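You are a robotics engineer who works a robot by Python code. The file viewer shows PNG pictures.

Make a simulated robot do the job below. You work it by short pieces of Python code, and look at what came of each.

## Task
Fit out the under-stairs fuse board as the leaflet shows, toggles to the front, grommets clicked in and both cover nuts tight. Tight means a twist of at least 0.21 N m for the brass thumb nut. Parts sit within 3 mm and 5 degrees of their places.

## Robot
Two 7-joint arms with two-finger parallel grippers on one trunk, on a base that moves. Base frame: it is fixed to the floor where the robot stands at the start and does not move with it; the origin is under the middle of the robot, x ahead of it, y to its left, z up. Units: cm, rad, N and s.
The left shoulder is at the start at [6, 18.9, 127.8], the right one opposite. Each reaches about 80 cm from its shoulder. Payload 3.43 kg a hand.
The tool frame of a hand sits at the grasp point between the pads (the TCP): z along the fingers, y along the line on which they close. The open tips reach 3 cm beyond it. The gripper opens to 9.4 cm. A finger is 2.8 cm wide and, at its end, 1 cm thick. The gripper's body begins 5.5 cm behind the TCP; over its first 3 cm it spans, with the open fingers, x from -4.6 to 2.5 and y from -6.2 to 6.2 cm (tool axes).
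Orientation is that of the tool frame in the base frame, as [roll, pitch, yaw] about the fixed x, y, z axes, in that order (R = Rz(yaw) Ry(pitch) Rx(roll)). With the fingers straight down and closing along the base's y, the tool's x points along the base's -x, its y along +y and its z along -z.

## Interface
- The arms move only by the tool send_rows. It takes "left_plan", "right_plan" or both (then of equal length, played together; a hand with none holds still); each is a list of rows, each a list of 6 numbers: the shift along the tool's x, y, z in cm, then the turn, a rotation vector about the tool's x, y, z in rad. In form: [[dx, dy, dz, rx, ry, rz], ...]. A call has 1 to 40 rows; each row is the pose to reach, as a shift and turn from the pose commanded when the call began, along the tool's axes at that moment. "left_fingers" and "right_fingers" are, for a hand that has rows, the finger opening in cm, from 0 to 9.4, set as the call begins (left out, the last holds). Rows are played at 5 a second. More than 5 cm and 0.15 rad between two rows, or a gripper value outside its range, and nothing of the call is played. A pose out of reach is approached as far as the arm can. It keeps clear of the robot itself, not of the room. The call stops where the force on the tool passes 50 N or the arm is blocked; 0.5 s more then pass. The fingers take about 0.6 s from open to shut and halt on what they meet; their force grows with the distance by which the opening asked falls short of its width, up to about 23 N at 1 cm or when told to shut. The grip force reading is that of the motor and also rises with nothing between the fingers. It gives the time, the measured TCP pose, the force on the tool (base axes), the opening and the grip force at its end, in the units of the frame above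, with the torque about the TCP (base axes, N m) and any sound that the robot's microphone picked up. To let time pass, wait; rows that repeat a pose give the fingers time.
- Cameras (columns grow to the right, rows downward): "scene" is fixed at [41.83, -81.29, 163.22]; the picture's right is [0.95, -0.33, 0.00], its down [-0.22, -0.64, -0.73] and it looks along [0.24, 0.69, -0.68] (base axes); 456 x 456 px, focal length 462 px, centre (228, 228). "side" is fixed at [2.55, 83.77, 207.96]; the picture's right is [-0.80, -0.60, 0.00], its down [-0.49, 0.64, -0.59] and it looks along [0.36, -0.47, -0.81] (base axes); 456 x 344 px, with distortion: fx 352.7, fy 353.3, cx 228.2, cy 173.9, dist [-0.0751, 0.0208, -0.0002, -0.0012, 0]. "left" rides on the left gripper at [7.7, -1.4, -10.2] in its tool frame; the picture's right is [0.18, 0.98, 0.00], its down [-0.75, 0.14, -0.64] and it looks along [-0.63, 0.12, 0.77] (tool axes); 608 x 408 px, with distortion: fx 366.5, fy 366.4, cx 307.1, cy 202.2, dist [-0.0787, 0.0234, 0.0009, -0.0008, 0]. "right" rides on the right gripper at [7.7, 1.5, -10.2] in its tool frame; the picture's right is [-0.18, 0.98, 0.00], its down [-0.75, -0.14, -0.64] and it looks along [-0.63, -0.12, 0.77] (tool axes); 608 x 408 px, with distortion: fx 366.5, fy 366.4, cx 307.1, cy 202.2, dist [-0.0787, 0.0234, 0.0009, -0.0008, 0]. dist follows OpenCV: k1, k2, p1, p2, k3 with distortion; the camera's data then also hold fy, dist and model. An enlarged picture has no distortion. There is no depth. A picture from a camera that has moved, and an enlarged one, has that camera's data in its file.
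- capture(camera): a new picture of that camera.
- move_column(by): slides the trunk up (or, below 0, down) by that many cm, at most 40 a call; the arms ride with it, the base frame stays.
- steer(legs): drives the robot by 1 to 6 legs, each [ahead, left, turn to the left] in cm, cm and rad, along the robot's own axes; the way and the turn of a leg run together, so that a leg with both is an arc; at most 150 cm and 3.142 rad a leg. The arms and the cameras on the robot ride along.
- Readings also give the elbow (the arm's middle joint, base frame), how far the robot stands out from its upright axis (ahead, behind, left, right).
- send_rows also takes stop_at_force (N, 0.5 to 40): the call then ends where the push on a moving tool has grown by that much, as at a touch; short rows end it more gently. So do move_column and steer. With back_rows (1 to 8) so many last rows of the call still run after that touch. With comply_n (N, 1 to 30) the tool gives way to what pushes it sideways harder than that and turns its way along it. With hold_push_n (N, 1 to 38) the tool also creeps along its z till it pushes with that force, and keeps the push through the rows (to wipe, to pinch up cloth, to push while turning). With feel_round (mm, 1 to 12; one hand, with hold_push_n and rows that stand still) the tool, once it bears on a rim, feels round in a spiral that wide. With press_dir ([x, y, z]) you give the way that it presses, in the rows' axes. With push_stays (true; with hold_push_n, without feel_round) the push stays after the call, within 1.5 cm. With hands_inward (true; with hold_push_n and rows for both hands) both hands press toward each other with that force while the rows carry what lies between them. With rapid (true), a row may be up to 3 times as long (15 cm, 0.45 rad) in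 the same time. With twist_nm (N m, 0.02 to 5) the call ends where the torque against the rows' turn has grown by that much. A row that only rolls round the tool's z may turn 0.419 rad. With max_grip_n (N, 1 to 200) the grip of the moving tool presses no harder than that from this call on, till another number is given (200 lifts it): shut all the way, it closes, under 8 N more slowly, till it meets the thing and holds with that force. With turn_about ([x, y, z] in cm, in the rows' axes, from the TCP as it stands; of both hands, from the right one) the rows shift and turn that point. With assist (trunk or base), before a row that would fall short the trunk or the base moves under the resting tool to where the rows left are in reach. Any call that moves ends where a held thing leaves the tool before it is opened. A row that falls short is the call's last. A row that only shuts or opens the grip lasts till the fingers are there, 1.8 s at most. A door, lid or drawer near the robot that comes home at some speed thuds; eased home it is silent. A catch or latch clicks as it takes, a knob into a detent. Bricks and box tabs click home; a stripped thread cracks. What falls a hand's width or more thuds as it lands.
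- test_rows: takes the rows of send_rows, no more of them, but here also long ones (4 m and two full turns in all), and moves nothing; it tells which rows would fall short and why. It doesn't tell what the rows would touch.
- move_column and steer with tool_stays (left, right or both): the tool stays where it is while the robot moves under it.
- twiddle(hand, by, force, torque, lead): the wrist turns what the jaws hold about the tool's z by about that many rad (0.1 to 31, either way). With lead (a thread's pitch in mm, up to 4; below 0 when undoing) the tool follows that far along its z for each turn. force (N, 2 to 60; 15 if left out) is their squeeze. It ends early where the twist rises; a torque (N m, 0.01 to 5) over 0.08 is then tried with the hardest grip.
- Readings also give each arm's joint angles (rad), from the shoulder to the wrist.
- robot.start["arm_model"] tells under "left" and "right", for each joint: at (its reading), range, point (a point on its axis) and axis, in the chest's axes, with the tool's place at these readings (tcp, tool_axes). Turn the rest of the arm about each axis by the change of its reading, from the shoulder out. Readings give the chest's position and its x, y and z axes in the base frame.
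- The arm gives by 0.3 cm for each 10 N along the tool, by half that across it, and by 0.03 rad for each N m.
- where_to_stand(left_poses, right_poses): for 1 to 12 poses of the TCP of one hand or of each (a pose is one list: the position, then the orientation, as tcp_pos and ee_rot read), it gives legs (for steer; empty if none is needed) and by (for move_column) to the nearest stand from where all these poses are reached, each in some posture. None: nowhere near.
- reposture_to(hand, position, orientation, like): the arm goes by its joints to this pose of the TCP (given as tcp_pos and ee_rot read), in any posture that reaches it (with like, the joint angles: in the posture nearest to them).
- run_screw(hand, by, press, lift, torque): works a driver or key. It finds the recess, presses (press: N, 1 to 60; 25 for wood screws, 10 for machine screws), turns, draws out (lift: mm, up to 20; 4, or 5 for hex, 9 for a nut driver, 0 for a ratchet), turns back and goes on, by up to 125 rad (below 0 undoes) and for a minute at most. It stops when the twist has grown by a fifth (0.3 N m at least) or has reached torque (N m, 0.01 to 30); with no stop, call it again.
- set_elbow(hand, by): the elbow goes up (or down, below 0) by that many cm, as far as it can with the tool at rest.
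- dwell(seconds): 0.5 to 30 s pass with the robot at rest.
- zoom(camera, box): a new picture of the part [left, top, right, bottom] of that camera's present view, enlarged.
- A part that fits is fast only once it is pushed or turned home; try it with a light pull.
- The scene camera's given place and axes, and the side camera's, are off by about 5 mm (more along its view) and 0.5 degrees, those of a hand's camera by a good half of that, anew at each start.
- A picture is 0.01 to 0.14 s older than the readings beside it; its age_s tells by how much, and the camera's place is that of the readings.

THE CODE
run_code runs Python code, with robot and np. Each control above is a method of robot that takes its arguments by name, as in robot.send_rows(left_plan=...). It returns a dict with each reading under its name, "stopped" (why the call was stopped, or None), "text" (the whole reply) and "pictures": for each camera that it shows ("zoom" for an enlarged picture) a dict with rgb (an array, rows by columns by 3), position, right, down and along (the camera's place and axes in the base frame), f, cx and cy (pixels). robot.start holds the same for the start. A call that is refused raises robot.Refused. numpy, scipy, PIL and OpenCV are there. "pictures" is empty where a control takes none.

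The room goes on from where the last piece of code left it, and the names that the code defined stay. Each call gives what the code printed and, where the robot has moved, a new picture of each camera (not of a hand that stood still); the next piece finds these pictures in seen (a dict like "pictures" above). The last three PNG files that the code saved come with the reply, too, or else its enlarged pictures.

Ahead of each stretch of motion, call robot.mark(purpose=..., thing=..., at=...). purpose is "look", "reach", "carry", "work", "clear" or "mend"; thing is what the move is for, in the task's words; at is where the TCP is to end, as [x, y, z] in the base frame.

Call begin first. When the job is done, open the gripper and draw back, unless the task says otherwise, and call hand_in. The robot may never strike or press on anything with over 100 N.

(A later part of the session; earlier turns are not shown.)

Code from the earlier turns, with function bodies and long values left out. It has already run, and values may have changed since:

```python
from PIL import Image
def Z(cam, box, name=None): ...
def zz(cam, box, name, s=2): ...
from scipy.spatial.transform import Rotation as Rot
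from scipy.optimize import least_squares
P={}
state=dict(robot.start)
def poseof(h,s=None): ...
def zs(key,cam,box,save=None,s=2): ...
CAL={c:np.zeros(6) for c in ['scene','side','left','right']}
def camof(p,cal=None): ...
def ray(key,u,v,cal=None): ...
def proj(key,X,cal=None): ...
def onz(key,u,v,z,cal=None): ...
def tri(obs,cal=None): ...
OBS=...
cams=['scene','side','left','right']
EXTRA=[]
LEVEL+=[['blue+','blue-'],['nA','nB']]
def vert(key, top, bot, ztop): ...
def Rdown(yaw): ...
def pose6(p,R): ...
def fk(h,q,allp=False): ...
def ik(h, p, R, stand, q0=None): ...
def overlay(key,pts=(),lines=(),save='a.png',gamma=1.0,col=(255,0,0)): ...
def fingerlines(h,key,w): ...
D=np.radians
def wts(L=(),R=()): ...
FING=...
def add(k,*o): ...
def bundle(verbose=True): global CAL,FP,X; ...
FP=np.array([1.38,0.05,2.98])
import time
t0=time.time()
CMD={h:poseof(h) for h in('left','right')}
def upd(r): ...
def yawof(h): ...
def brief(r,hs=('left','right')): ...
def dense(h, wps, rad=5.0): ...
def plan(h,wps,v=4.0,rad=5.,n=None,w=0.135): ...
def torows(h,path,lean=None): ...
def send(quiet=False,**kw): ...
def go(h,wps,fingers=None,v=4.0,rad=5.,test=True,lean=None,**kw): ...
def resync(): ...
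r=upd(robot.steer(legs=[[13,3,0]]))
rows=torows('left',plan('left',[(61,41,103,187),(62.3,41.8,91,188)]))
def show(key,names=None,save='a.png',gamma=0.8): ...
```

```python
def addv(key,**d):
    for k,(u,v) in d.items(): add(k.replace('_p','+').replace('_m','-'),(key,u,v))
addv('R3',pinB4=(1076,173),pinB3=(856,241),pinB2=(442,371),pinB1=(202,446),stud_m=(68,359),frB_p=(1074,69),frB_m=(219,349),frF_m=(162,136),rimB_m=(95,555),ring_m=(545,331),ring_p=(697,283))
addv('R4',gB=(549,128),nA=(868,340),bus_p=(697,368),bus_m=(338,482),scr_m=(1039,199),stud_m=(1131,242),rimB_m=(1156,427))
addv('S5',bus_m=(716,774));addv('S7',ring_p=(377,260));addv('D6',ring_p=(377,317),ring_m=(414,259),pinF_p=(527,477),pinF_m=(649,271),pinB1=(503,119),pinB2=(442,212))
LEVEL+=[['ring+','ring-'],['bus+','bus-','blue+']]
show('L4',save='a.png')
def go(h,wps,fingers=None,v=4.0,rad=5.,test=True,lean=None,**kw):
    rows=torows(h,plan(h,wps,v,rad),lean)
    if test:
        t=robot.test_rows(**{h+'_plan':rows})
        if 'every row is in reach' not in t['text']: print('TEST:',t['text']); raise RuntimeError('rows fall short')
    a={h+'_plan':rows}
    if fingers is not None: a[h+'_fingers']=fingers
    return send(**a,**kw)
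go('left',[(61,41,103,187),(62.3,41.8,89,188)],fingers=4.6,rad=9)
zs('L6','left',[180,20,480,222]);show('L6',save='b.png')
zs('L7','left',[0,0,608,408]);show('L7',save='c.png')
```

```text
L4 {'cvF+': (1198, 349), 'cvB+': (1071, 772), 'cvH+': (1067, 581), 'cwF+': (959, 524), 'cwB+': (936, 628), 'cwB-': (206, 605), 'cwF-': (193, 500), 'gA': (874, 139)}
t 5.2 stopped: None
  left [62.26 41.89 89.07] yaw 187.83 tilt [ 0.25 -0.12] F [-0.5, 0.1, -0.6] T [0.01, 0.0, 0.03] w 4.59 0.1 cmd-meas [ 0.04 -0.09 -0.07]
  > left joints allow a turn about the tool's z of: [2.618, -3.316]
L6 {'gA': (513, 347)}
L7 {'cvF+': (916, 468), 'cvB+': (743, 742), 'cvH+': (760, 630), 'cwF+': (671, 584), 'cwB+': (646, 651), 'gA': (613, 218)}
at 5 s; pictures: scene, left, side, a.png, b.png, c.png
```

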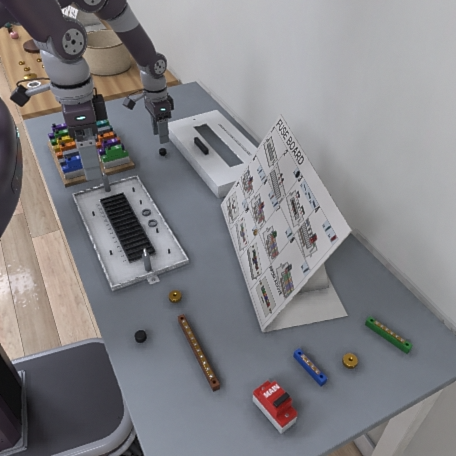

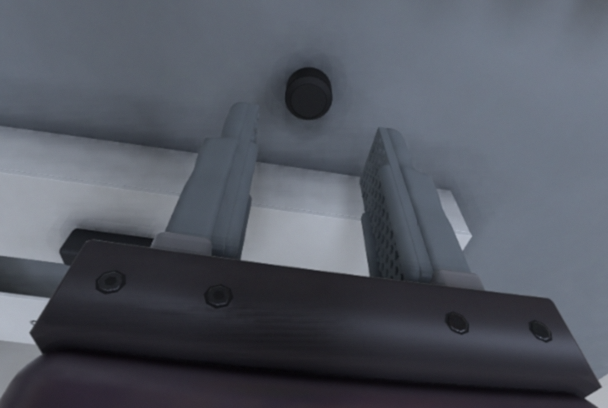

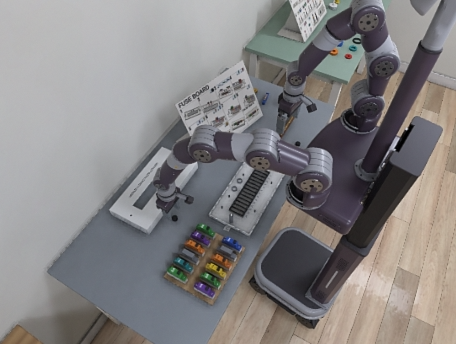

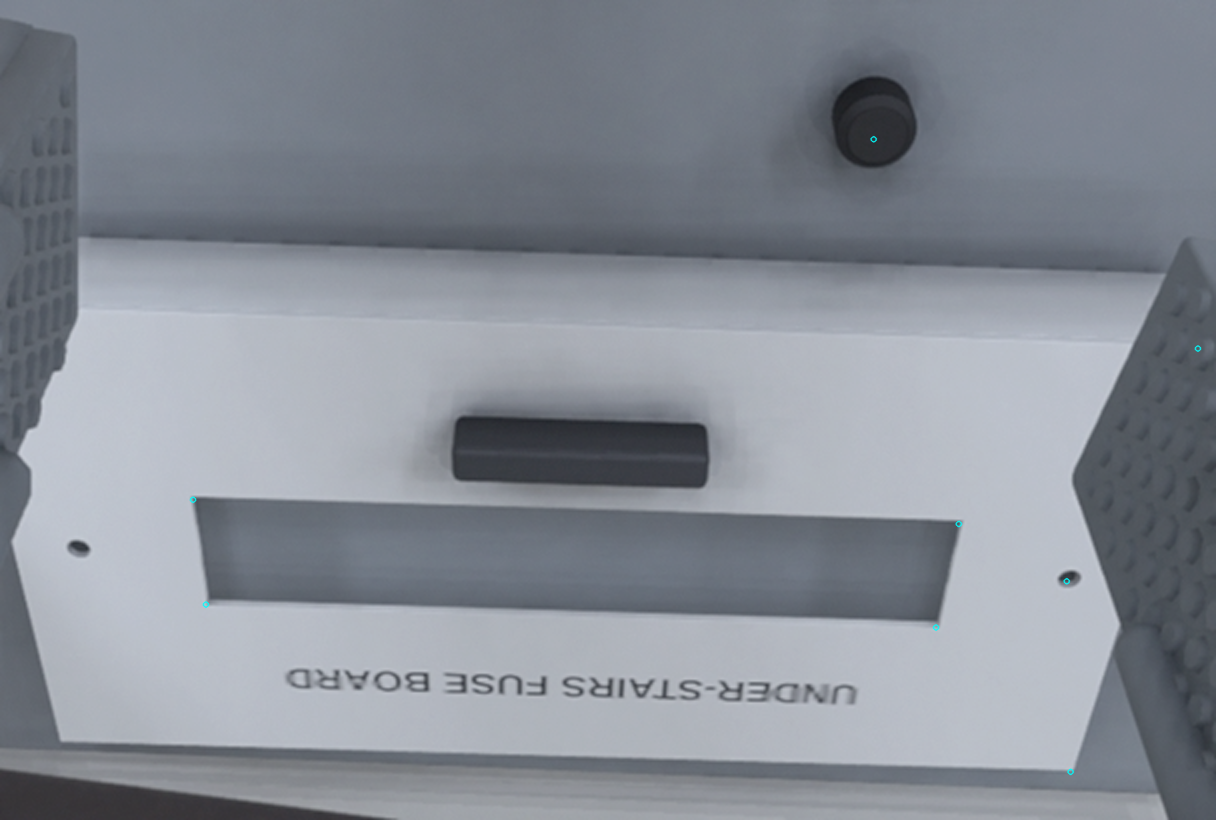

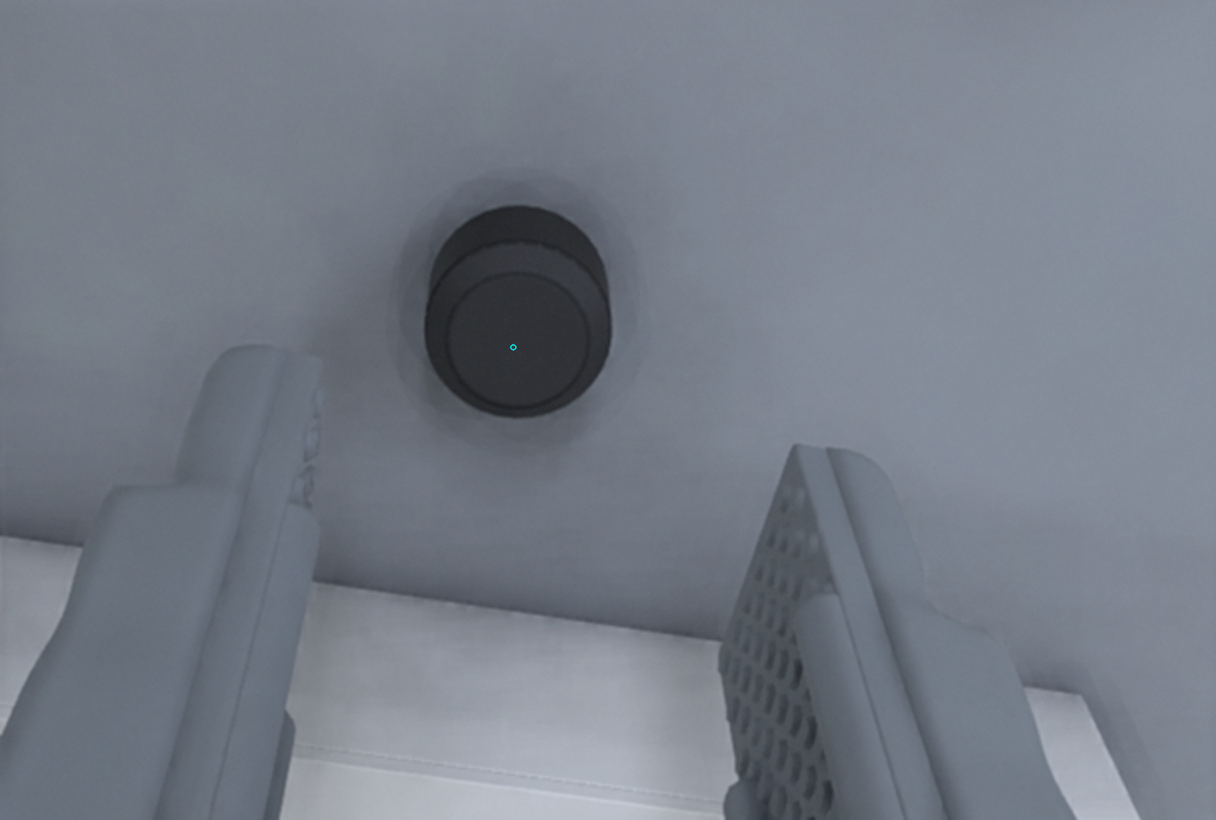

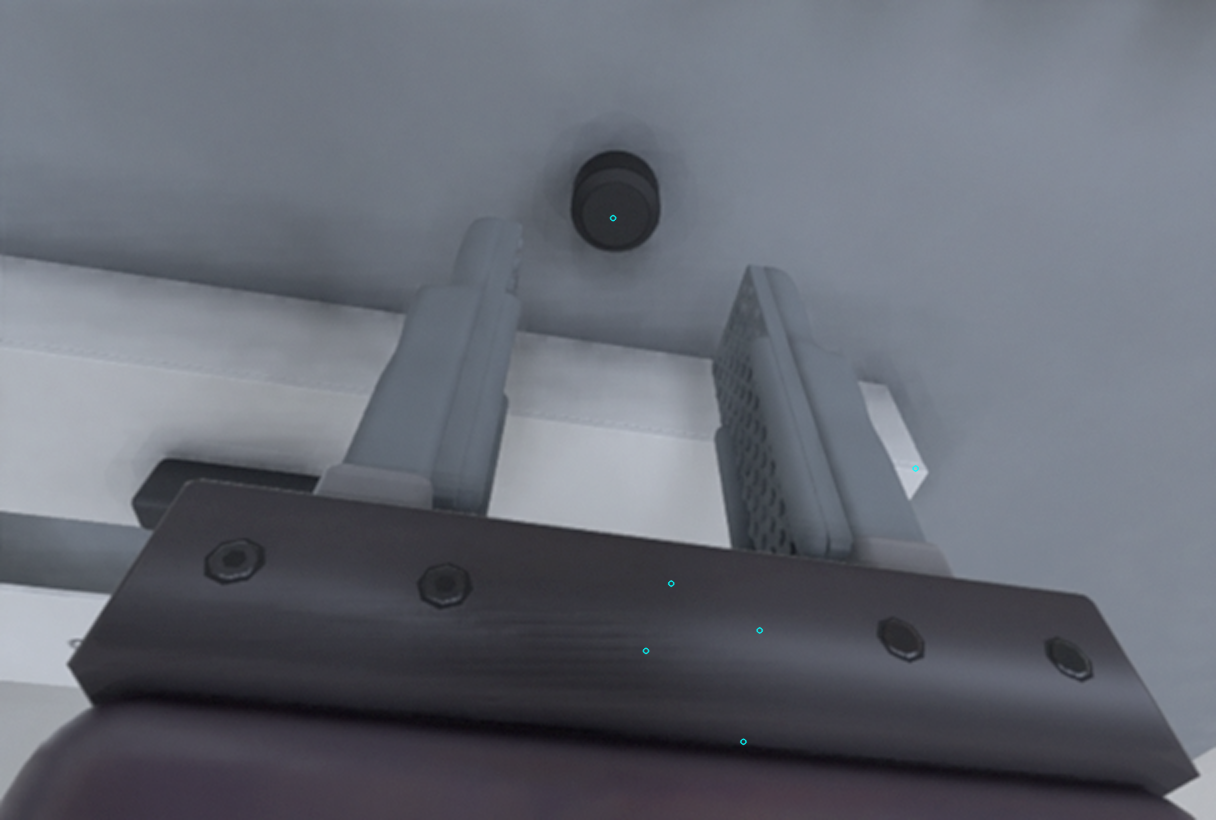

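```python
addv('L4',gA=(875,134),cvH_p=(1069,578),cvH_m=(78,548),cwF_p=(961,521),cwB_p=(939,626),cwB_m=(208,602),cwF_m=(194,497),cvB_p=(1073,770),cvB_m=(60,741))
addv('D1',cvH_m=(469,107),cvB_m=(380,42));addv('L6',gA=(518,339));addv('L7',cvF_p=(928,470));addv('S8',cvF_p=(484,161),cvH_p=(833,112),cwF_p=(817,203))
LEVEL[5]+=['cvH-','cvB-']
OFF={}
def sid(p): return (p['cam'],)+tuple(np.round(p['tool'][0],2)) if 'tool' in p else None
def camof(p,cal=None,off=True):
    cal=(cal or CAL)[p['cam']]
    R=np.array([p['right'],p['down'],p['along']],float).T
    U,_,Vt=np.linalg.svd(R); R=U@Vt
    o=np.array(p['position'],float)+R@cal[:3]; R=R@Rot.from_rotvec(cal[3:]).as_matrix()
    if off and sid(p) in OFF:
        e=OFF[sid(p)];E=Rot.from_rotvec(e[3:]).as_matrix();t=p['tool'][0];o=t+E@(o-t)+e[:3];R=E@R
    return o,R
def bundle(verbose=True,sp=0.035,sr=0.0008):
    global CAL,X,FP,OFF
    names=list(OBS); idx={k:i for i,k in enumerate(names)}
    X0=np.array([X[k] if k in X else tri(OBS[k])[0] for k in names])
    keys=sorted({o[0] for k in names for o in OBS[k]}|{f[0] for f in FING})
    by={key:np.array([(idx[k],o[1],o[2]) for k in names for o in OBS[k] if o[0]==key]) for key in keys}
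    stops=sorted({sid(P[k]) for k in keys if sid(P[k])}); si={s:i for i,s in enumerate(stops)}; n0=27+6*len(stops)
    zero={c:np.zeros(6) for c in cams}; base={key:camof(P[key],zero,False) for key in keys}; ks={k:sid(P[k]) for k in keys}
    lv=[[idx[k] for k in g if k in idx] for g in LEVEL]
    def res(x):
        C=x[:24].reshape(4,6);cal=dict(zip(cams,C));fp=x[24:27];E=x[27:n0].reshape(-1,6);XX=x[n0:].reshape(-1,3);r=[]
        dR=dict(zip(cams,Rot.from_rotvec(C[:,3:]).as_matrix()));ER=Rot.from_rotvec(E[:,3:]).as_matrix()
        def pr(key,Y,off=True):
            p=P[key];o,R=base[key];o=o+R@cal[p['cam']][:3];R=R@dR[p['cam']]
            if off and ks[key]:
                i=si[ks[key]];t=p['tool'][0];o=t+ER[i]@(o-t)+E[i,:3];R=ER[i]@R
            q=(Y-o)@R
            return (q[...,:2]/q[...,2:]*p['f']+(p['cx'],p['cy']))*p['s'],q[...,2]
        for key in keys:
            a=by[key]
            if not len(a): continue
            uv,dep=pr(key,XX[a[:,0].astype(int)])
            sig=np.sqrt(1.2**2+(0.015*P[key]['f']*P[key]['s']/dep)**2)
            r.append(((uv-a[:,1:])/sig[:,None]).ravel())
        for key,u,v,sx,sy,w in FING:
            t,R=P[key]['tool'];uv,_=pr(key,t+R@np.array([sx*fp[0],sy*(w/2+fp[1]),fp[2]]),False);r.append((uv-(u,v))/np.array([4,6]))
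        r.append((fp-[1.38,0.05,2.98])/[0.04,0.05,0.04]); r.append((E/np.array([sp]*3+[sr]*3)).ravel())
        for g in lv:
            z=XX[g,2]; r.append((z-z.mean())/0.012)
        for c in cams:
            s=1.5 if c in('scene','side') else 0.7
            r+=[cal[c][:3]/(np.array([.3,.3,.5])*s),cal[c][3:]/(0.0055*s)]
        if EXTRA:
            dd=dict(zip(names,XX))
            for f in EXTRA: r.append(np.atleast_1d(f(cal,dd)))
        return np.concatenate(r)
    x0=np.r_[np.concatenate([CAL[c] for c in cams]),FP,np.concatenate([OFF.get(s,np.zeros(6)) for s in stops]),X0.ravel()]
    sol=least_squares(res,x0,loss='soft_l1',f_scale=1.5,x_scale='jac',max_nfev=15,ftol=1e-4)
    CAL={c:sol.x[6*i:6*i+6] for i,c in enumerate(cams)};FP=sol.x[24:27];OFF=dict(zip(stops,sol.x[27:n0].reshape(-1,6)));X=dict(zip(names,sol.x[n0:].reshape(-1,3)))
    if verbose:
        print('cost',round(sol.cost,1),len(sol.fun),FP)
        for c in cams: print(c,CAL[c][:3],np.degrees(CAL[c][3:]))
        if verbose>1:
            for s in stops: print(s[0],np.array(s[1:]),OFF[s][:3],OFF[s][3:]*1000)
    return sol
sol=bundle(2)
def px(*ks):
    for k in ks: print(k,X[k],end='; ')
    print()
px('gA','gB','ring-','ring+','stud+','stud-','pinF+','pinF-','pinB1','pinB2','pinB3','pinB4','bus+','bus-','cbF-','mB5f','scr-')
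print(onz('L6',518,339,X['gA'][2]), np.linalg.norm(onz('L6',425,328,X['gA'][2]-0.3)-onz('L6',611,328,X['gA'][2]-0.3)))
```

```text
cost 98.2 547 [1.38 0.04 2.98]
scene [0.09 0.31 1.24] [-0.2  -0.19  0.18]
side [-0.21  0.07 -0.5 ] [-0.08  0.    0.09]
left [ 0.01 -0.15  0.21] [-0.07 -0.09 -0.46]
right [ 0.04  0.05 -0.26] [-0.07  0.03  0.16]
left [ 36.14  28.26 117.5 ] [-0.06  0.    0.  ] [0.02 0.24 0.37]
left [ 49.15  31.14 117.39] [0.02 0.   0.  ] [-0.05 -0.32 -0.02]
left [62.26 41.89 89.07] [ 0.02 -0.03 -0.02] [-0.19 -0.02 -0.14]
right [ 27.85  -6.54 114.88] [-0.03  0.02  0.01] [0.15 0.48 0.85]
right [ 40.9   -3.54 114.86] [ 0.06 -0.01  0.  ] [ 0.05 -0.64 -1.14]
gA [62.2  41.81 81.83]; gB [ 42.52 -23.17  81.83]; ring- [52.22 10.54 80.89]; ring+ [51.56 15.28 80.89]; stud+ [43.21 28.7  87.12]; stud- [47.85 -4.68 87.12]; pinF+ [38.05 19.15 81.48]; pinF- [40.29  3.09 81.48]; pinB1 [53.86 -1.1  81.48]; pinB2 [52.71  7.05 81.48]; pinB3 [50.91 19.77 81.47]; pinB4 [50.03 25.94 81.47]; bus+ [ 51.65 -21.93  81.57]; bus- [ 53.65 -38.08  81.57]; cbF- [72.07 15.67 79.73]; mB5f [42.16 55.13 84.73]; scr- [48.34 -8.07 80.26]; 
[62.19 41.81 81.83] 2.4028179403102667
at 5 s; pictures: none, as the robot has not moved
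```

```python
def grip(h,w=0,**kw): return send(**{h+'_plan':[[0,0,0,0,0,0]],h+'_fingers':w},**kw)
g=X['gA'].copy()
go('left',[(g[0],g[1],83.65,188)],v=2.5)
grip('left')
GR={}
def held(h,name,pt):
    t,R=poseof(h); GR[name]=R.T@(np.array(pt)-t); print('held',name,GR[name])
held('left','gA',g)
zs('L8','left',[200,80,440,242],'a.png')
```

```text
t 6.5 stopped: None
  left [62.23 41.74 83.76] yaw 188.06 tilt [-0.39 -0.08] F [0.8, -0.3, -0.1] T [0.0, -0.05, 0.01] w 4.59 0.0 cmd-meas [ 0.01 -0.02 -0.18]
  > left joints allow a turn about the tool's z of: [2.618, -3.316]
t 7.1 stopped: None
  left [62.21 41.75 83.78] yaw 187.94 tilt [-0.51 -0.09] F [0.1, -0.4, 0.7] T [0.01, 0.01, 0.0] w 2.27 22.7 cmd-meas [ 0.03 -0.03 -0.2 ]
  > left joints allow a turn about the tool's z of: [2.618, -3.316]
held gA [-0.01  0.07  1.95]
at 7 s; pictures: scene, left, side, a.png
```

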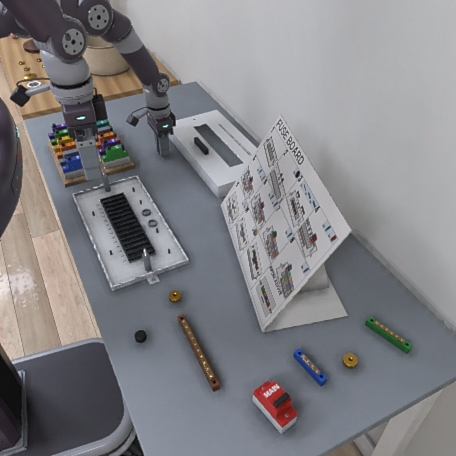

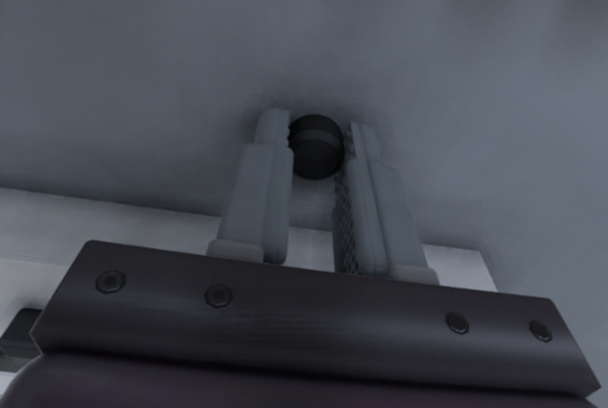

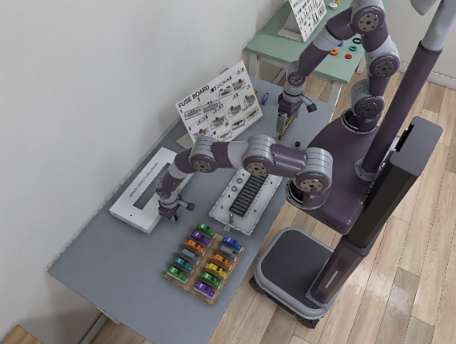

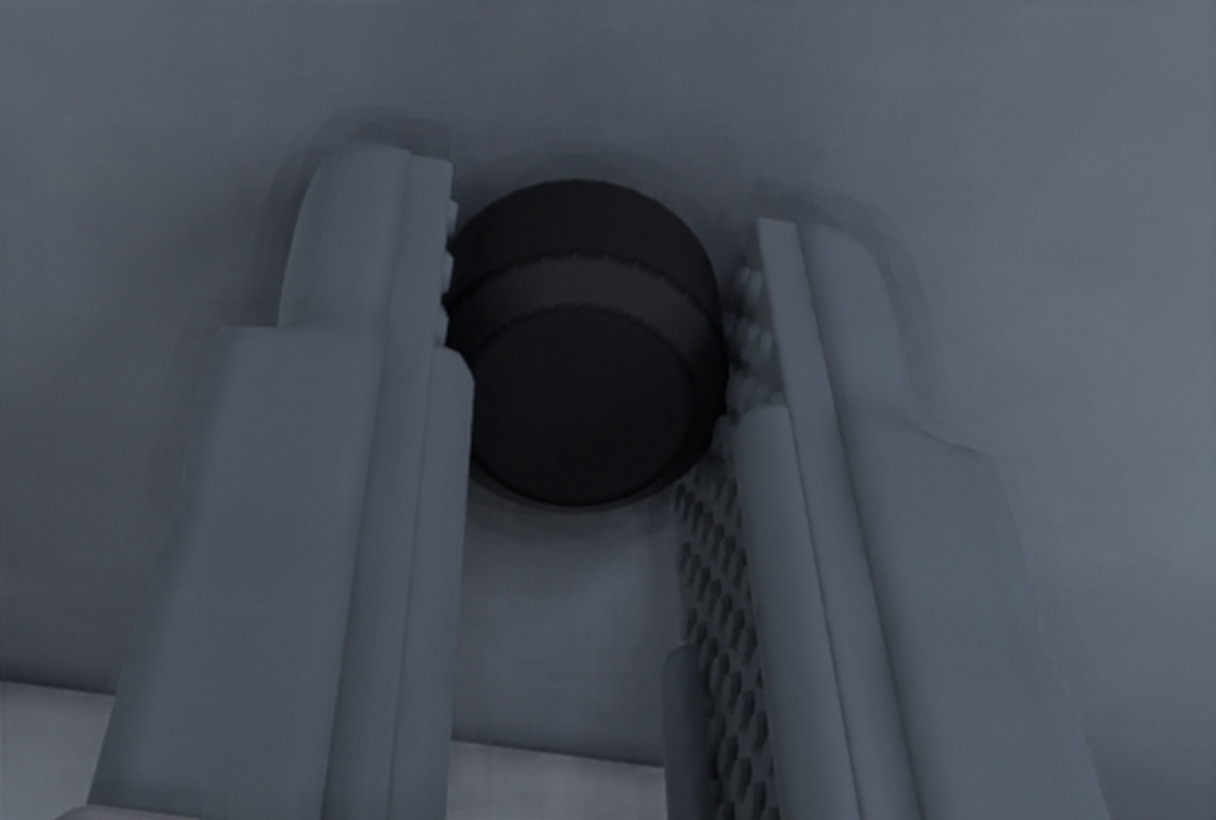

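```python
def torows(h,path,lean=None,rel=0.0):
    pc,Rc=CMD[h]; p0,R0=poseof(h); rows=[]
    yc=np.arctan2(Rc[1,0],Rc[0,0]); e=Rot.from_matrix(Rc@Rdown(yc).T).as_rotvec(); dy=(np.degrees(yc)-yawof(h)+180)%360-180
    n=len(path)
    for i,q in enumerate(path):
        f=(i+1)/n
        R=Rot.from_rotvec(e*(1-f)+(0 if lean is None else np.array(lean)*f)).as_matrix()@Rdown(D(q[3]+dy*(1-f)))
        tgt=q[:3]+(pc-p0)*((1-f)+f*rel)
        rows.append([float(x) for x in np.r_[Rc.T@(tgt-pc),Rot.from_matrix(Rc.T@R).as_rotvec()]])
    return rows
def send(quiet=False,**kw):
    r=upd(robot.send_rows(**kw)); hs=[h for h in('left','right') if h+'_plan' in kw]
    for h in hs:
        p,R=CMD[h]; last=np.array(kw[h+'_plan'][-1])
        if r['stopped'] or any(k in kw for k in('hold_push_n','comply_n')):
            pm,Rm=poseof(h); F=np.array(state[h+'_contact_force']); F=F*(np.linalg.norm(F)>2)
            CMD[h]=(pm-F*np.array([.015,.015,.03]), R if (np.abs(np.array(kw[h+'_plan'])[:,3:]).max()<0.01 and 'comply_n' not in kw) else Rm)
        else: CMD[h]=(p+R@last[:3],R@Rot.from_rotvec(last[3:]).as_matrix())
    if not quiet: brief(r,hs)
    return r
def brief(r,hs=('left','right')):
    print('t',r.get('time'),'stopped:',r.get('stopped'))
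    for h in hs:
        p,R=poseof(h); print(' ',h,p,'yaw %.2f'%yawof(h),'tilt',np.degrees(R[:2,2]),'F',state[h+'_contact_force'],'T',state[h+'_wrist_torque'],'w',state[h+'_width'],state[h+'_finger_force'],'cmd-meas',CMD[h][0]-p)
    known=('time','left_tcp','left_ee','left_con','left_wr','left_wi','left_f','left_j','left_el','right_tcp','right_ee','right_con','right_wr','right_wi','right_f','right_j','right_el','trunk travel','robot x','stands','chest','at ','left joints','right joints')
    for l in r['text'].split('\n'):
        if not l.startswith(known): print('  >',l)
def check(**a):
    t=robot.test_rows(**a)
    if 'every row is in reach' not in t['text']: print('TEST:',t['text']); raise RuntimeError('rows fall short')
def go(h,wps,fingers=None,v=4.0,rad=5.,test=True,lean=None,rel=0.0,**kw):
    rows=torows(h,plan(h,wps,v,rad),lean,rel)
    if test: check(**{h+'_plan':rows})
    a={h+'_plan':rows}
    if fingers is not None: a[h+'_fingers']=fingers
    return send(**a,**kw)
def go2(L,R,lf=None,rf=None,v=4.0,lrad=5.,rrad=5.,**kw):
    n=max(len(plan('left',L,v,lrad)),len(plan('right',R,v,rrad)))
    a={'left_plan':torows('left',plan('left',L,v,lrad,n)),'right_plan':torows('right',plan('right',R,v,rrad,n))}
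    check(**a)
    if lf is not None:a['left_fingers']=lf
    if rf is not None:a['right_fingers']=rf
    return send(**a,**kw)
rp=X['ring+'];gb=X['gB']
robot.mark(purpose='carry',thing='grommet',at=[rp[0],rp[1],84.2])
go2([(62.2,41.8,92.5,188),(rp[0],rp[1],92.5,188),(rp[0],rp[1],87.8,188)],[(gb[0],gb[1],102,188),(gb[0],gb[1],89,188)],rf=4.6,rrad=9)
zs('L9','left',[0,0,608,280]);show('L9',save='a.png')
zs('L10','left',[200,20,440,182]);show('L10',save='b.png',gamma=0.6)
zs('R5','right',[130,20,430,222]);show('R5',save='c.png')
```

```text
t 10.7 stopped: None
  left [51.53 15.34 87.85] yaw 188.11 tilt [ 0.   -0.03] F [-0.4, -0.4, -0.3] T [0.04, 0.02, 0.0] w 2.27 23.1 cmd-meas [ 0.03 -0.06 -0.05]
  right [ 42.52 -23.32  88.86] yaw 187.88 tilt [ 0.06 -0.03] F [0.4, -0.3, -0.4] T [0.01, 0.0, 0.02] w 4.63 0.0 cmd-meas [-0.    0.15  0.14]
L9 {'pinB4': (996, 307), 'pinB3': (779, 267), 'pinB2': (275, 176), 'frB+': (1044, 197), 'rimB+': (1108, 413), 'ring-': (427, 193), 'cvF-': (457, 705), 'cwF-': (584, 787), 'cbF-': (475, 616), 'gA': (1120, 651), 'ring+': (611, 227), 'cvH-': (494, 800)}
L10 {'pinB3': (974, 539), 'ring-': (59, 346), 'ring+': (537, 435)}
R5 {'gB': (732, 340)}
at 11 s; pictures: scene, right, left, side, a.png, b.png, c.png
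```

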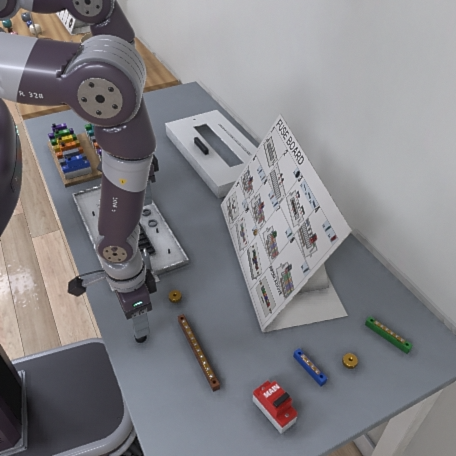

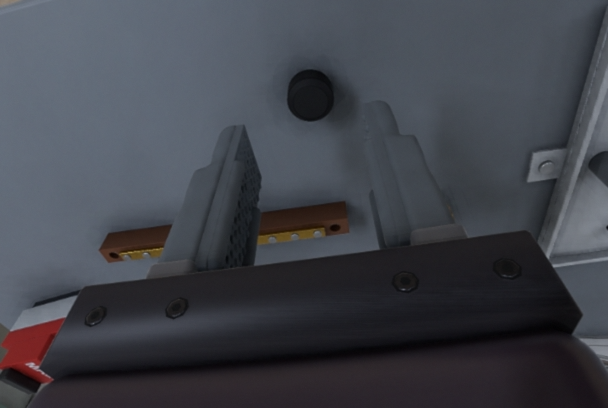

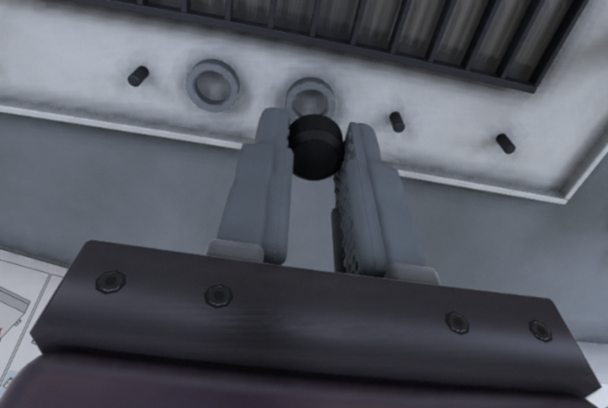

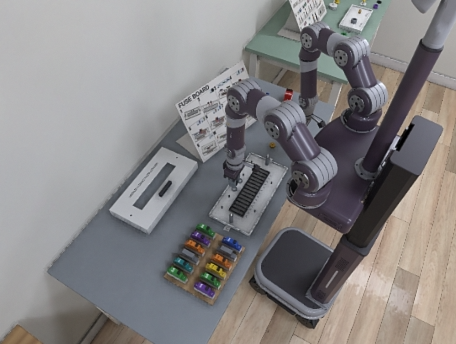

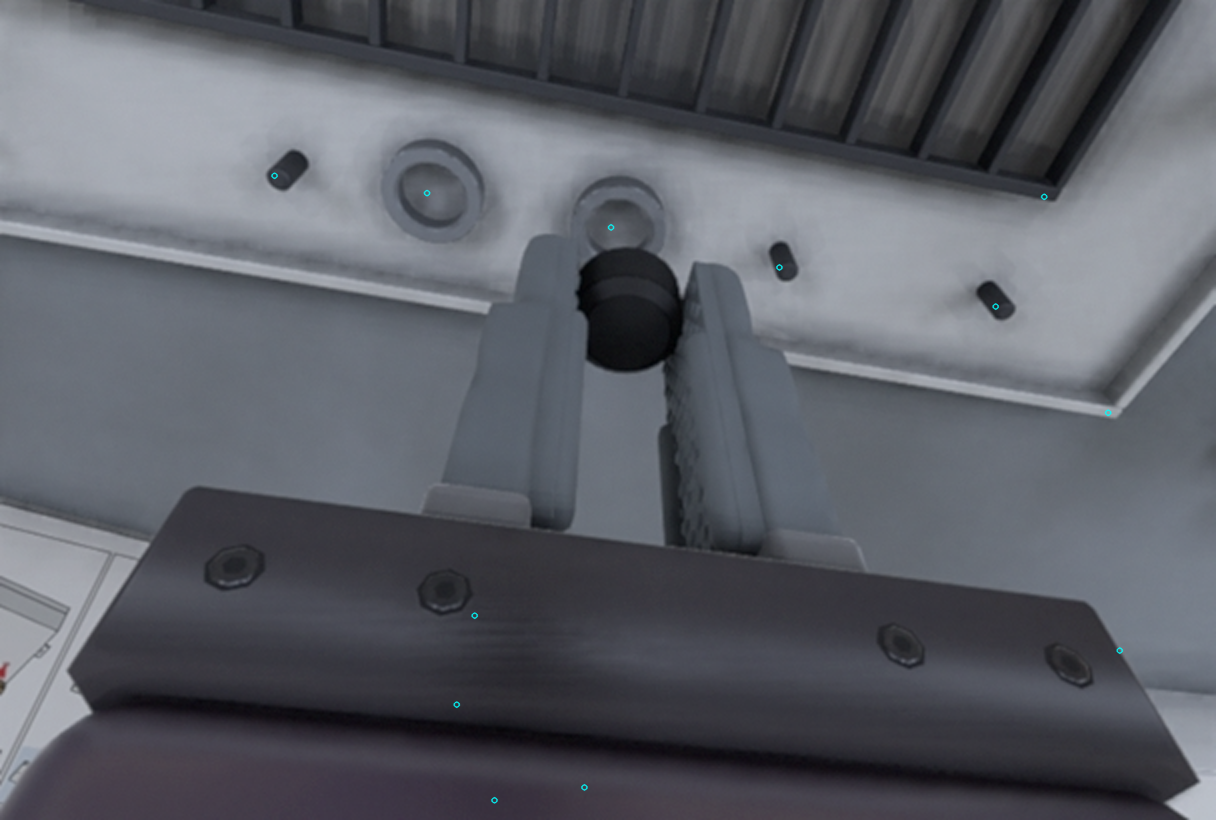

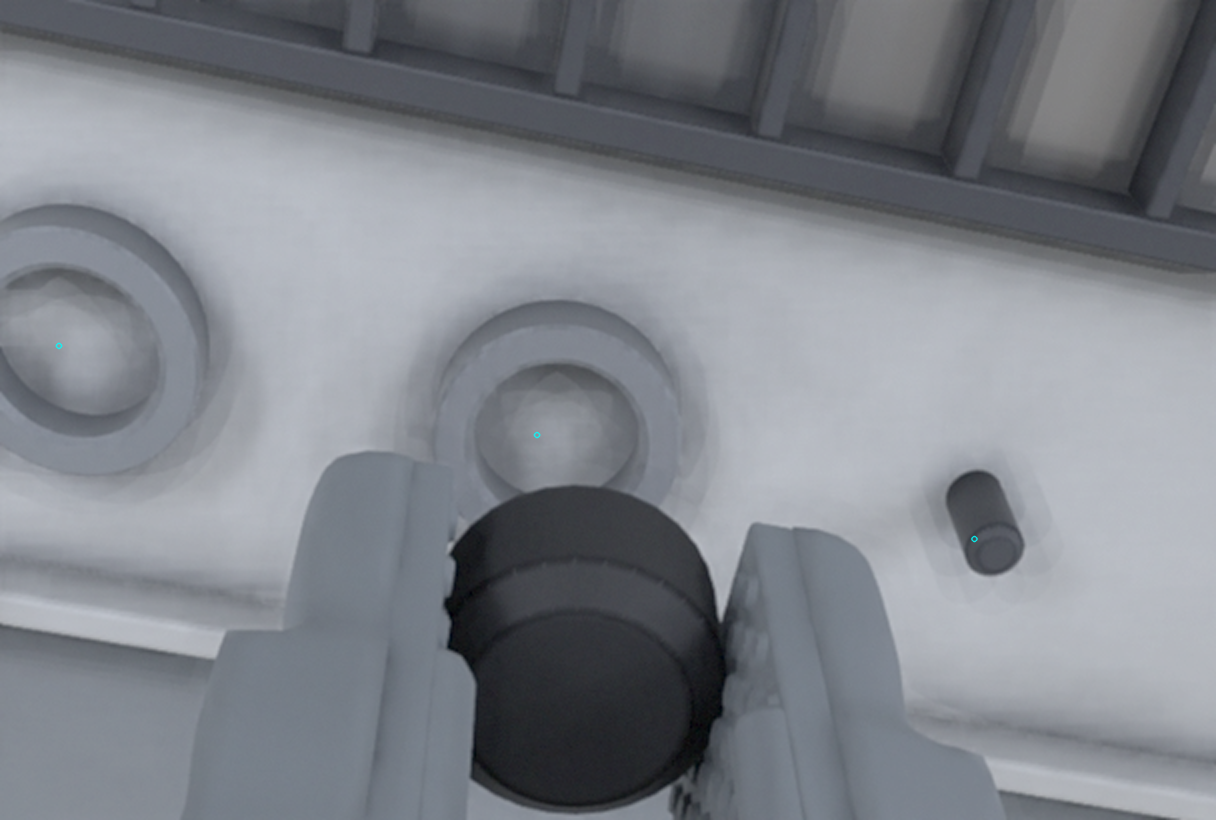

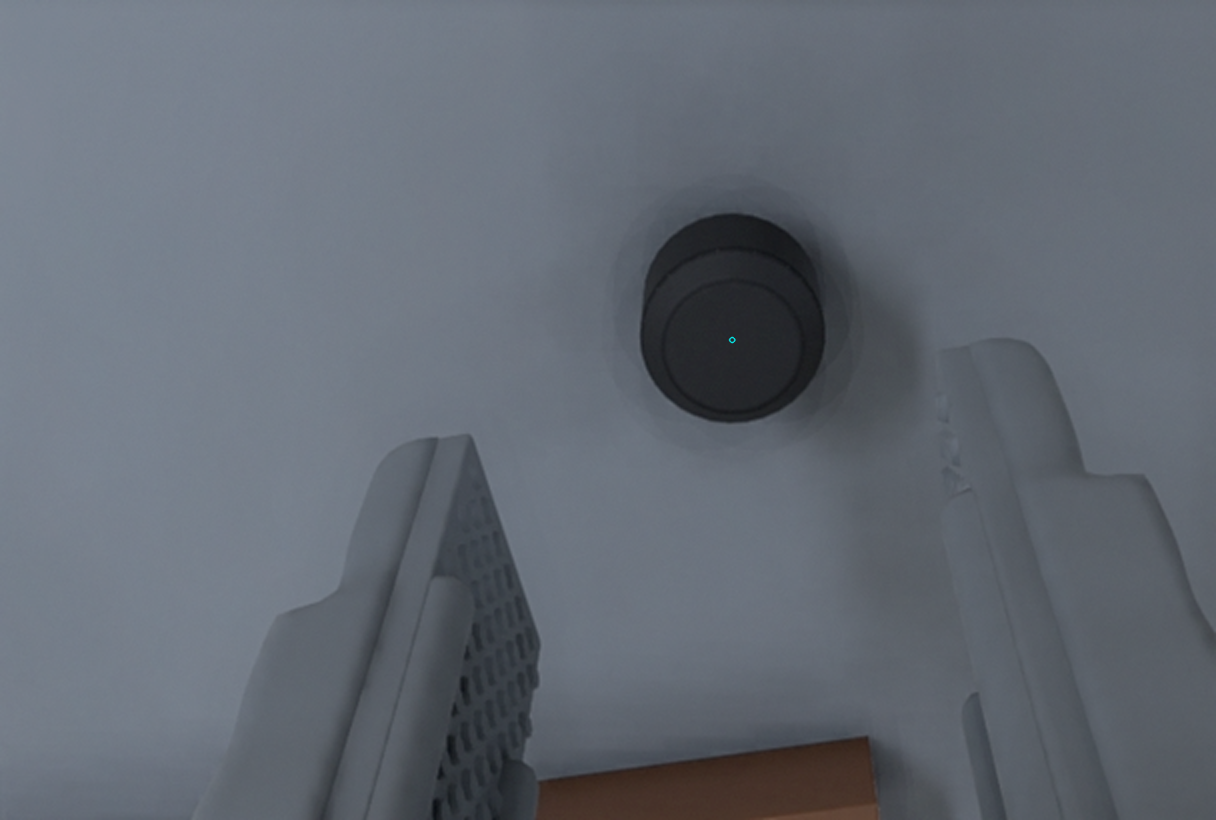

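```python
addv('L9',pinB2=(279,178),pinB3=(786,271),pinB4=(1003,309),ring_m=(432,194),frB_p=(1055,199),rimB_p=(1116,418));addv('L10',ring_p=(558,441),pinB3=(996,552));addv('R5',gB=(733,346))
FING+=[('L10',752,523,1,1,2.27),('L6',795,444,1,1,4.59),('R5',470,434,1,-1,4.63)]
sol=bundle(2,sp=0.06)
px('gA','gB','ring-','ring+','stud+','stud-','pinF+','pinF-','pinB1','pinB2','pinB3','pinB4','bus+','bus-','cbF-','mB5f','scr-')
def toolpose(key):
    p=P[key];t,R=p['tool'];e=OFF.get(sid(p),np.zeros(6));return t+e[:3],Rot.from_rotvec(e[3:]).as_matrix()@R
def intool(key,u,v,zt):
    o,d=ray(key,u,v);t,R=toolpose(key);o=R.T@(o-t);d=R.T@d;return o+d*(zt-o[2])/d[2]
gt=intool('L10',578,706,1.95);t,R=toolpose('L10');print('grommet in tool',gt,'world',t+R@(gt+[0,0,2]),'ring',onz('L10',558,441,X['ring+'][2]))
print('ring inner',np.linalg.norm(onz('L10',470,441,80.9)-onz('L10',646,441,80.9)))
```

```text
cost 115.0 583 [1.42 0.21 2.99]
scene [-0.2  -0.09  1.12] [-0.22 -0.22  0.15]
side [ 0.12 -0.11 -0.62] [-0.08 -0.02  0.06]
left [-0.02 -0.08 -0.28] [-0.08 -0.05 -0.51]
right [ 0.04  0.11 -0.79] [-0.12  0.02  0.12]
left [ 36.14  28.26 117.5 ] [-0.08  0.    0.02] [-0.03 -0.07  0.03]
left [ 49.15  31.14 117.39] [ 0.02 -0.01  0.01] [-0.08 -0.05 -0.05]
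left [51.53 15.34 87.85] [ 0.   -0.08 -0.04] [-0.17 -0.02  0.29]
left [62.26 41.89 89.07] [ 0.   -0.01 -0.03] [-0.03  0.03 -0.12]
right [ 27.85  -6.54 114.88] [-0.01  0.04  0.02] [-0.04  0.12  0.63]
right [ 40.9   -3.54 114.86] [ 0.07 -0.02  0.02] [ 0.12 -0.23 -0.85]
right [ 42.52 -23.32  88.86] [-0.    0.05 -0.  ] [ 0.05  0.   -0.  ]
gA [61.84 41.71 82.44]; gB [ 42.25 -23.1   82.43]; ring- [51.89 10.53 81.47]; ring+ [51.23 15.28 81.47]; stud+ [42.9  28.63 87.7 ]; stud- [47.55 -4.64 87.7 ]; pinF+ [37.77 19.11 82.07]; pinF- [40.01  3.1  82.07]; pinB1 [53.54 -1.07 82.07]; pinB2 [52.39  7.05 82.07]; pinB3 [50.6  19.74 82.07]; pinB4 [49.71 25.87 82.07]; bus+ [ 51.36 -21.85  82.17]; bus- [ 53.37 -37.95  82.18]; cbF- [71.69 15.66 80.33]; mB5f [41.84 54.97 85.32]; scr- [48.05 -8.02 80.87]; 
grommet in tool [0.06 0.29 1.95] world [51.43 15.54 83.86] ring [51.22 15.29 81.47]
ring inner 1.827317126389108
at 11 s; pictures: none, as the robot has not moved
```

```python
CALb=CAL
for nm,c in [('nominal',np.zeros(6)),('prev',np.r_[0.01,-0.15,0.21,D([-0.07,-0.09,-0.46])]),('new',CALb['left'])]:
    CAL=dict(CALb);CAL['left']=c;print(nm)
    print(' 9.39',intool('LfA',715,103,2.98),intool('LfB',595,148,2.98),intool('LfA',717,522,2.98),intool('LfB',390,570,2.98))
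    print(' 4.59',intool('L6',322,358,2.98),intool('L6',795,444,2.98),intool('L6',719,660,2.98))
    print(' 2.27',intool('L10',451,465,2.98),intool('L10',752,523,2.98),'grom',intool('L10',578,706,1.95))
CAL=CALb
for k in ['L1','L6','L7','L9','L10','LfA','R5']:
    p=P[k];t,R=p['tool'];print(k,p['f'],p['cx'],p['cy'],R.T@(p['position']-t),np.round(R.T@p['right'],4).tolist(),np.round(R.T@p['along'],4).tolist())
```

```text
nominal
 9.39 [ 1.34 -4.76  2.98] [1.25 4.92 2.98] [-1.49 -4.77  2.98] [-1.52  4.88  2.98]
 4.59 [ 1.38 -2.18  2.98] [1.34 2.72 2.98] [-1.49  2.71  2.98]
 2.27 [ 1.36 -0.95  2.98] [1.3  1.55 2.98] grom [-0.05  0.35  1.95]
prev
 9.39 [ 1.39 -4.74  2.98] [1.37 4.75 2.98] [-1.41 -4.74  2.98] [-1.35  4.73  2.98]
 4.59 [ 1.45 -2.2   2.98] [1.44 2.6  2.98] [-1.34  2.61  2.98]
 2.27 [ 1.43 -0.99  2.98] [1.39 1.46 2.98] grom [0.08 0.3  1.95]
new
 9.39 [ 1.43 -4.91  2.98] [1.43 4.88 2.98] [-1.46 -4.91  2.98] [-1.38  4.87  2.98]
 4.59 [ 1.49 -2.3   2.98] [1.49 2.66 2.98] [-1.38  2.67  2.98]
 2.27 [ 1.48 -1.05  2.98] [1.44 1.49 2.98] grom [0.06 0.29 1.95]
L1 619.3 550.7 371.5 [  7.69  -1.64 -10.2 ] [0.1841, 0.9829, 0.0017] [-0.6315, 0.1169, 0.7665]
L6 717.4 256.1 370.1 [  7.85  -1.47 -10.37] [0.1839, 0.983, 0.0006] [-0.6307, 0.1175, 0.7671]
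L7 344.5 306.3 203.4 [  7.85  -1.47 -10.37] [0.1839, 0.983, 0.0006] [-0.6307, 0.1175, 0.7671]
L9 344.5 306.3 206.6 [  7.81  -1.43 -10.34] [0.183, 0.9832, -0.0009] [-0.6313, 0.1182, 0.7665]
L10 894.9 270.5 458.8 [  7.81  -1.43 -10.34] [0.183, 0.9832, -0.0009] [-0.6313, 0.1182, 0.7665]
LfA 1217.8 730.8 416.9 [  7.69  -1.64 -10.2 ] [0.1841, 0.9829, 0.0017] [-0.6315, 0.1169, 0.7665]
R5 718.0 359.4 370.1 [  7.72   1.35 -10.2 ] [-0.1835, 0.983, -0.0005] [-0.6315, -0.1176, 0.7665]
at 11 s; pictures: none, as the robot has not moved
```

```python
np.set_printoptions(precision=3)
print('cam deltas',P['L4']['position']-P['L1']['position'],P['R3']['position']-P['R1']['position'])
for k in ['L1','L4','L6','L8','L9','R1','R3','R5']:
    p=P[k];t,R=p['tool'];o,Rc=camof(p,{c:np.zeros(6) for c in cams},False)
    print(k,R.T@(p['position']-t),np.round(Rot.from_matrix(R.T@Rc).as_rotvec(),4).tolist(),p['position'])
for i in range(3):
    r=robot.capture(camera='left');print(r['pictures']['left']['position'],r['text'][:200])
np.set_printoptions(precision=2)
```

```text
cam deltas [12.95  3.1   0.06] [13.    3.08  0.01]
L1 [  7.691  -1.639 -10.197] [-0.5792, -0.4831, 1.3246] [ 28.47  26.6  127.71]
L4 [  7.752  -1.442 -10.364] [-0.579, -0.4817, 1.3258] [ 41.42  29.7  127.77]
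L6 [  7.848  -1.466 -10.368] [-0.5792, -0.4818, 1.3254] [54.64 39.39 99.41]
L8 [  7.775  -1.447 -10.21 ] [-0.5795, -0.4825, 1.3223] [54.8  39.26 94.06]
L9 [  7.809  -1.428 -10.339] [-0.5809, -0.4815, 1.3266] [44.   12.83 98.19]
R1 [  7.679   1.371 -10.117] [-0.5026, -0.6087, 1.6779] [ 20.16  -5.18 124.99]
R3 [  7.749   1.428 -10.135] [-0.5052, -0.6076, 1.6761] [ 33.16  -2.1  125.  ]
R5 [  7.717   1.347 -10.199] [-0.5065, -0.609, 1.6757] [ 34.68 -23.04  99.05]
[44.   12.83 98.19] taken
[44.   12.83 98.19] taken
[44.   12.83 98.19] taken
at 11 s; pictures: none, as the robot has not moved
```

```python
ZERO={c:np.zeros(6) for c in cams}
NOM={}
for h,ks,sy in (('left',['L1','L4','L6','L8','L9'],-1),('right',['R1','R3','R5'],1)):
    NOM[h]=(np.array([7.74,sy*1.45,-10.2]),Rot.from_matrix([P[k]['tool'][1].T@camof(P[k],ZERO,False)[1] for k in ks]).mean().as_matrix())
def toolfromcam(p,h):
    o,Rc=camof(dict(p,cam=h),ZERO,False);R=Rc@NOM[h][1].T;return o-R@NOM[h][0],R
for k,p in P.items():
    if 'tool' in p: p['read']=p['tool'];p['tool']=toolfromcam(p,p['cam'])
def zs(key,cam,box,save=None,s=2):
    r=robot.zoom(camera=cam,box=box); p=dict(r['pictures']['zoom']); p['cam']=cam; p['s']=s
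    if cam in('left','right'): p['read']=poseof(cam);p['tool']=toolfromcam(p,cam);p['cmd']=CMD[cam]
    P[key]=p
    if save:
        im=Image.fromarray(p['rgb']); im.resize((im.width*s,im.height*s),Image.LANCZOS).save(save)
    return p
def sid(p): return (p['cam'],)+tuple(np.round(p['position'],2)) if 'tool' in p else None
OFF={};FP=np.array([1.38,0.05,2.98])
FING+=[('L10',451,465,1,-1,2.27),('L6',322,358,1,-1,4.59),('L6',719,660,-1,1,4.59),('R5',540,643,-1,-1,4.63),('R5',939,350,1,1,4.63)]
sol=bundle(2,sp=0.05);sol=bundle(2,sp=0.05)
px('gA','gB','ring-','ring+','stud+','stud-','pinF+','pinF-','pinB1','pinB2','pinB3','pinB4','bus+','bus-','cbF-','mB5f','scr-')
for k in ['L1','L4','L6','L8','L9','R1','R3','R5']: print(k,'cam-derived',P[k]['tool'][0],'read-cam',P[k]['read'][0]-P[k]['tool'][0],'fit-cam',toolpose(k)[0]-P[k]['tool'][0])
gt=intool('L10',578,706,1.95);t,R=toolpose('L10');print('grommet in tool',gt,'world',t+R@(gt+[0,0,2]),'ring',onz('L10',558,441,X['ring+'][2]))
```

```text
cost 104.3 593 [1.39 0.1  2.98]
scene [-0.01  0.17  1.31] [-0.21 -0.19  0.16]
side [ 0.05 -0.17 -0.21] [-0.09 -0.04  0.09]
left [-0.2  -0.13  0.06] [-0.09 -0.07 -0.49]
right [-0.07  0.04 -0.35] [-0.17  0.05  0.16]
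left [ 28.47  26.6  127.71] [-0.06  0.02  0.  ] [ 0.1  -0.04  0.12]
left [ 41.42  29.7  127.77] [0.02 0.   0.  ] [-0.02 -0.1  -0.01]
left [44.   12.83 98.19] [-0.   -0.09 -0.05] [-0.22 -0.01  0.28]
left [54.64 39.39 99.41] [-0.   -0.02 -0.03] [-0.07  0.04 -0.13]
right [ 20.16  -5.18 124.99] [-0.01  0.04  0.03] [0.03 0.16 0.7 ]
right [ 33.16  -2.1  125.  ] [ 0.05 -0.02  0.04] [ 0.07 -0.32 -0.91]
right [ 34.68 -23.04  99.05] [0.   0.05 0.  ] [ 0.07 -0.   -0.  ]
cost 104.3 593 [1.39 0.1  2.98]
scene [-0.01  0.17  1.31] [-0.21 -0.19  0.16]
side [ 0.05 -0.17 -0.21] [-0.09 -0.04  0.09]
left [-0.2  -0.13  0.06] [-0.09 -0.07 -0.49]
right [-0.07  0.04 -0.35] [-0.17  0.05  0.16]
left [ 28.47  26.6  127.71] [-0.06  0.02  0.  ] [ 0.1  -0.04  0.12]
left [ 41.42  29.7  127.77] [0.02 0.   0.  ] [-0.02 -0.1  -0.01]
left [44.   12.83 98.19] [-0.   -0.09 -0.05] [-0.22 -0.01  0.28]
left [54.64 39.39 99.41] [-0.   -0.02 -0.03] [-0.07  0.04 -0.13]
right [ 20.16  -5.18 124.99] [-0.01  0.04  0.03] [0.03 0.16 0.7 ]
right [ 33.16  -2.1  125.  ] [ 0.05 -0.02  0.04] [ 0.07 -0.32 -0.91]
right [ 34.68 -23.04  99.05] [0.   0.05 0.  ] [ 0.07 -0.   -0.  ]
gA [62.09 41.58 82.13]; gB [ 42.47 -23.2   82.13]; ring- [52.12 10.4  81.18]; ring+ [51.46 15.16 81.18]; stud+ [43.14 28.5  87.4 ]; stud- [47.77 -4.76 87.4 ]; pinF+ [38.01 18.98 81.78]; pinF- [40.24  2.98 81.78]; pinB1 [53.77 -1.19 81.78]; pinB2 [52.62  6.93 81.78]; pinB3 [50.83 19.61 81.78]; pinB4 [49.94 25.74 81.78]; bus+ [ 51.57 -21.96  81.86]; bus- [ 53.58 -38.05  81.86]; cbF- [71.92 15.52 80.04]; mB5f [42.09 54.83 85.02]; scr- [48.27 -8.14 80.57]; 
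L1 cam-derived [ 36.19  28.06 117.5 ] read-cam [-0.05  0.2   0.  ] fit-cam [-0.06  0.02  0.  ]
L4 cam-derived [ 49.13  31.14 117.55] read-cam [ 0.02 -0.   -0.16] fit-cam [0.02 0.   0.  ]
L6 cam-derived [62.15 41.86 89.23] read-cam [ 0.11  0.03 -0.16] fit-cam [-0.   -0.02 -0.03]
L8 cam-derived [62.18 41.76 83.79] read-cam [ 0.03 -0.01 -0.01] fit-cam [0. 0. 0.]
L9 cam-derived [51.46 15.36 87.99] read-cam [ 0.07 -0.02 -0.14] fit-cam [-0.   -0.09 -0.05]
R1 cam-derived [ 27.9   -6.64 114.79] read-cam [-0.05  0.1   0.09] fit-cam [-0.01  0.04  0.03]
R3 cam-derived [ 40.89  -3.55 114.79] read-cam [0.01 0.01 0.07] fit-cam [ 0.05 -0.02  0.04]
R5 cam-derived [ 42.57 -23.41  88.87] read-cam [-0.05  0.09 -0.01] fit-cam [0.   0.05 0.  ]
grommet in tool [0.05 0.04 1.95] world [51.4  15.31 84.  ] ring [51.45 15.16 81.18]
at 11 s; pictures: none, as the robot has not moved
```

```python
def relrows(h,deltas,dyaw=0.):
    Rc=CMD[h][1];n=len(deltas);rows=[]
    for i,d in enumerate(deltas):
        f=min(1,(i+1)/max(1,n//2))
        rows.append([float(x) for x in np.r_[Rc.T@np.array(d,float),Rc.T@np.array([0,0,D(dyaw)*f])]])
    return rows
def now(h):
    p=robot.capture(camera=h)['pictures'][h]; t,R=toolfromcam(p,h); return t,R
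def descend(h,dxy,dz_free,dz_total,force=5,dyaw=0.,step=0.25,**kw):
    # sideways correction during the free part, then short straight steps
    n=max(2,int(np.ceil(dz_free/0.6)))
    ds=[(dxy[0]*min(1,(i+1)/(n*0.6)),dxy[1]*min(1,(i+1)/(n*0.6)),-dz_free*(i+1)/n) for i in range(n)]
    m=int(np.ceil((dz_total-dz_free)/step)); ds+=[(dxy[0],dxy[1],-dz_free-(dz_total-dz_free)*(j+1)/m) for j in range(m)]
    Rc=CMD[h][1];rows=[[float(x) for x in np.r_[Rc.T@np.array(d),Rc.T@np.array([0,0,D(dyaw)*min(1,(i+1)/(n*0.6))])]] for i,d in enumerate(ds)]
    r=send(**{h+'_plan':rows},stop_at_force=force,**kw); print('  cam tool',now(h)[0]); return r
print(intool('L8',578,402,1.66))
t,R=toolpose('L10');d=X['ring+']-(t+R@np.array([0.18,0.04,3.7]));print(d)
robot.mark(purpose='work',thing='grommet',at=[51.6,15.2,84.3])
r=descend('left',d[:2],2.5,4.0,force=5)
zs('L11','left',[200,80,440,242]);overlay('L11',save='a.png',gamma=0.6);zs('D7','side',[205,160,265,205],'b.png')
```

```text
[ 0.26 -0.01  1.66]
[ 0.19 -0.13 -3.07]
t 13.4 stopped: stopped in row 11 (left hand): the force on the tool changed by as much as was asked; the commanded pose now lies on the row's line, as far along as the tool got
  left [51.69 15.33 84.43] yaw 188.17 tilt [-0.17 -0.06] F [0.8, 2.2, -2.6] T [0.01, 0.06, 0.03] w 2.27 23.1 cmd-meas [-0.01 -0.03  0.08]
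  > heard: snap
  > stopped in row 11 (left hand): the force on the tool changed by as much as was asked; the commanded pose now lies on the row's line, as far along as the tool got
  cam tool [51.63 15.2  84.57]
at 13 s; pictures: scene, left, side, a.png, b.png
```

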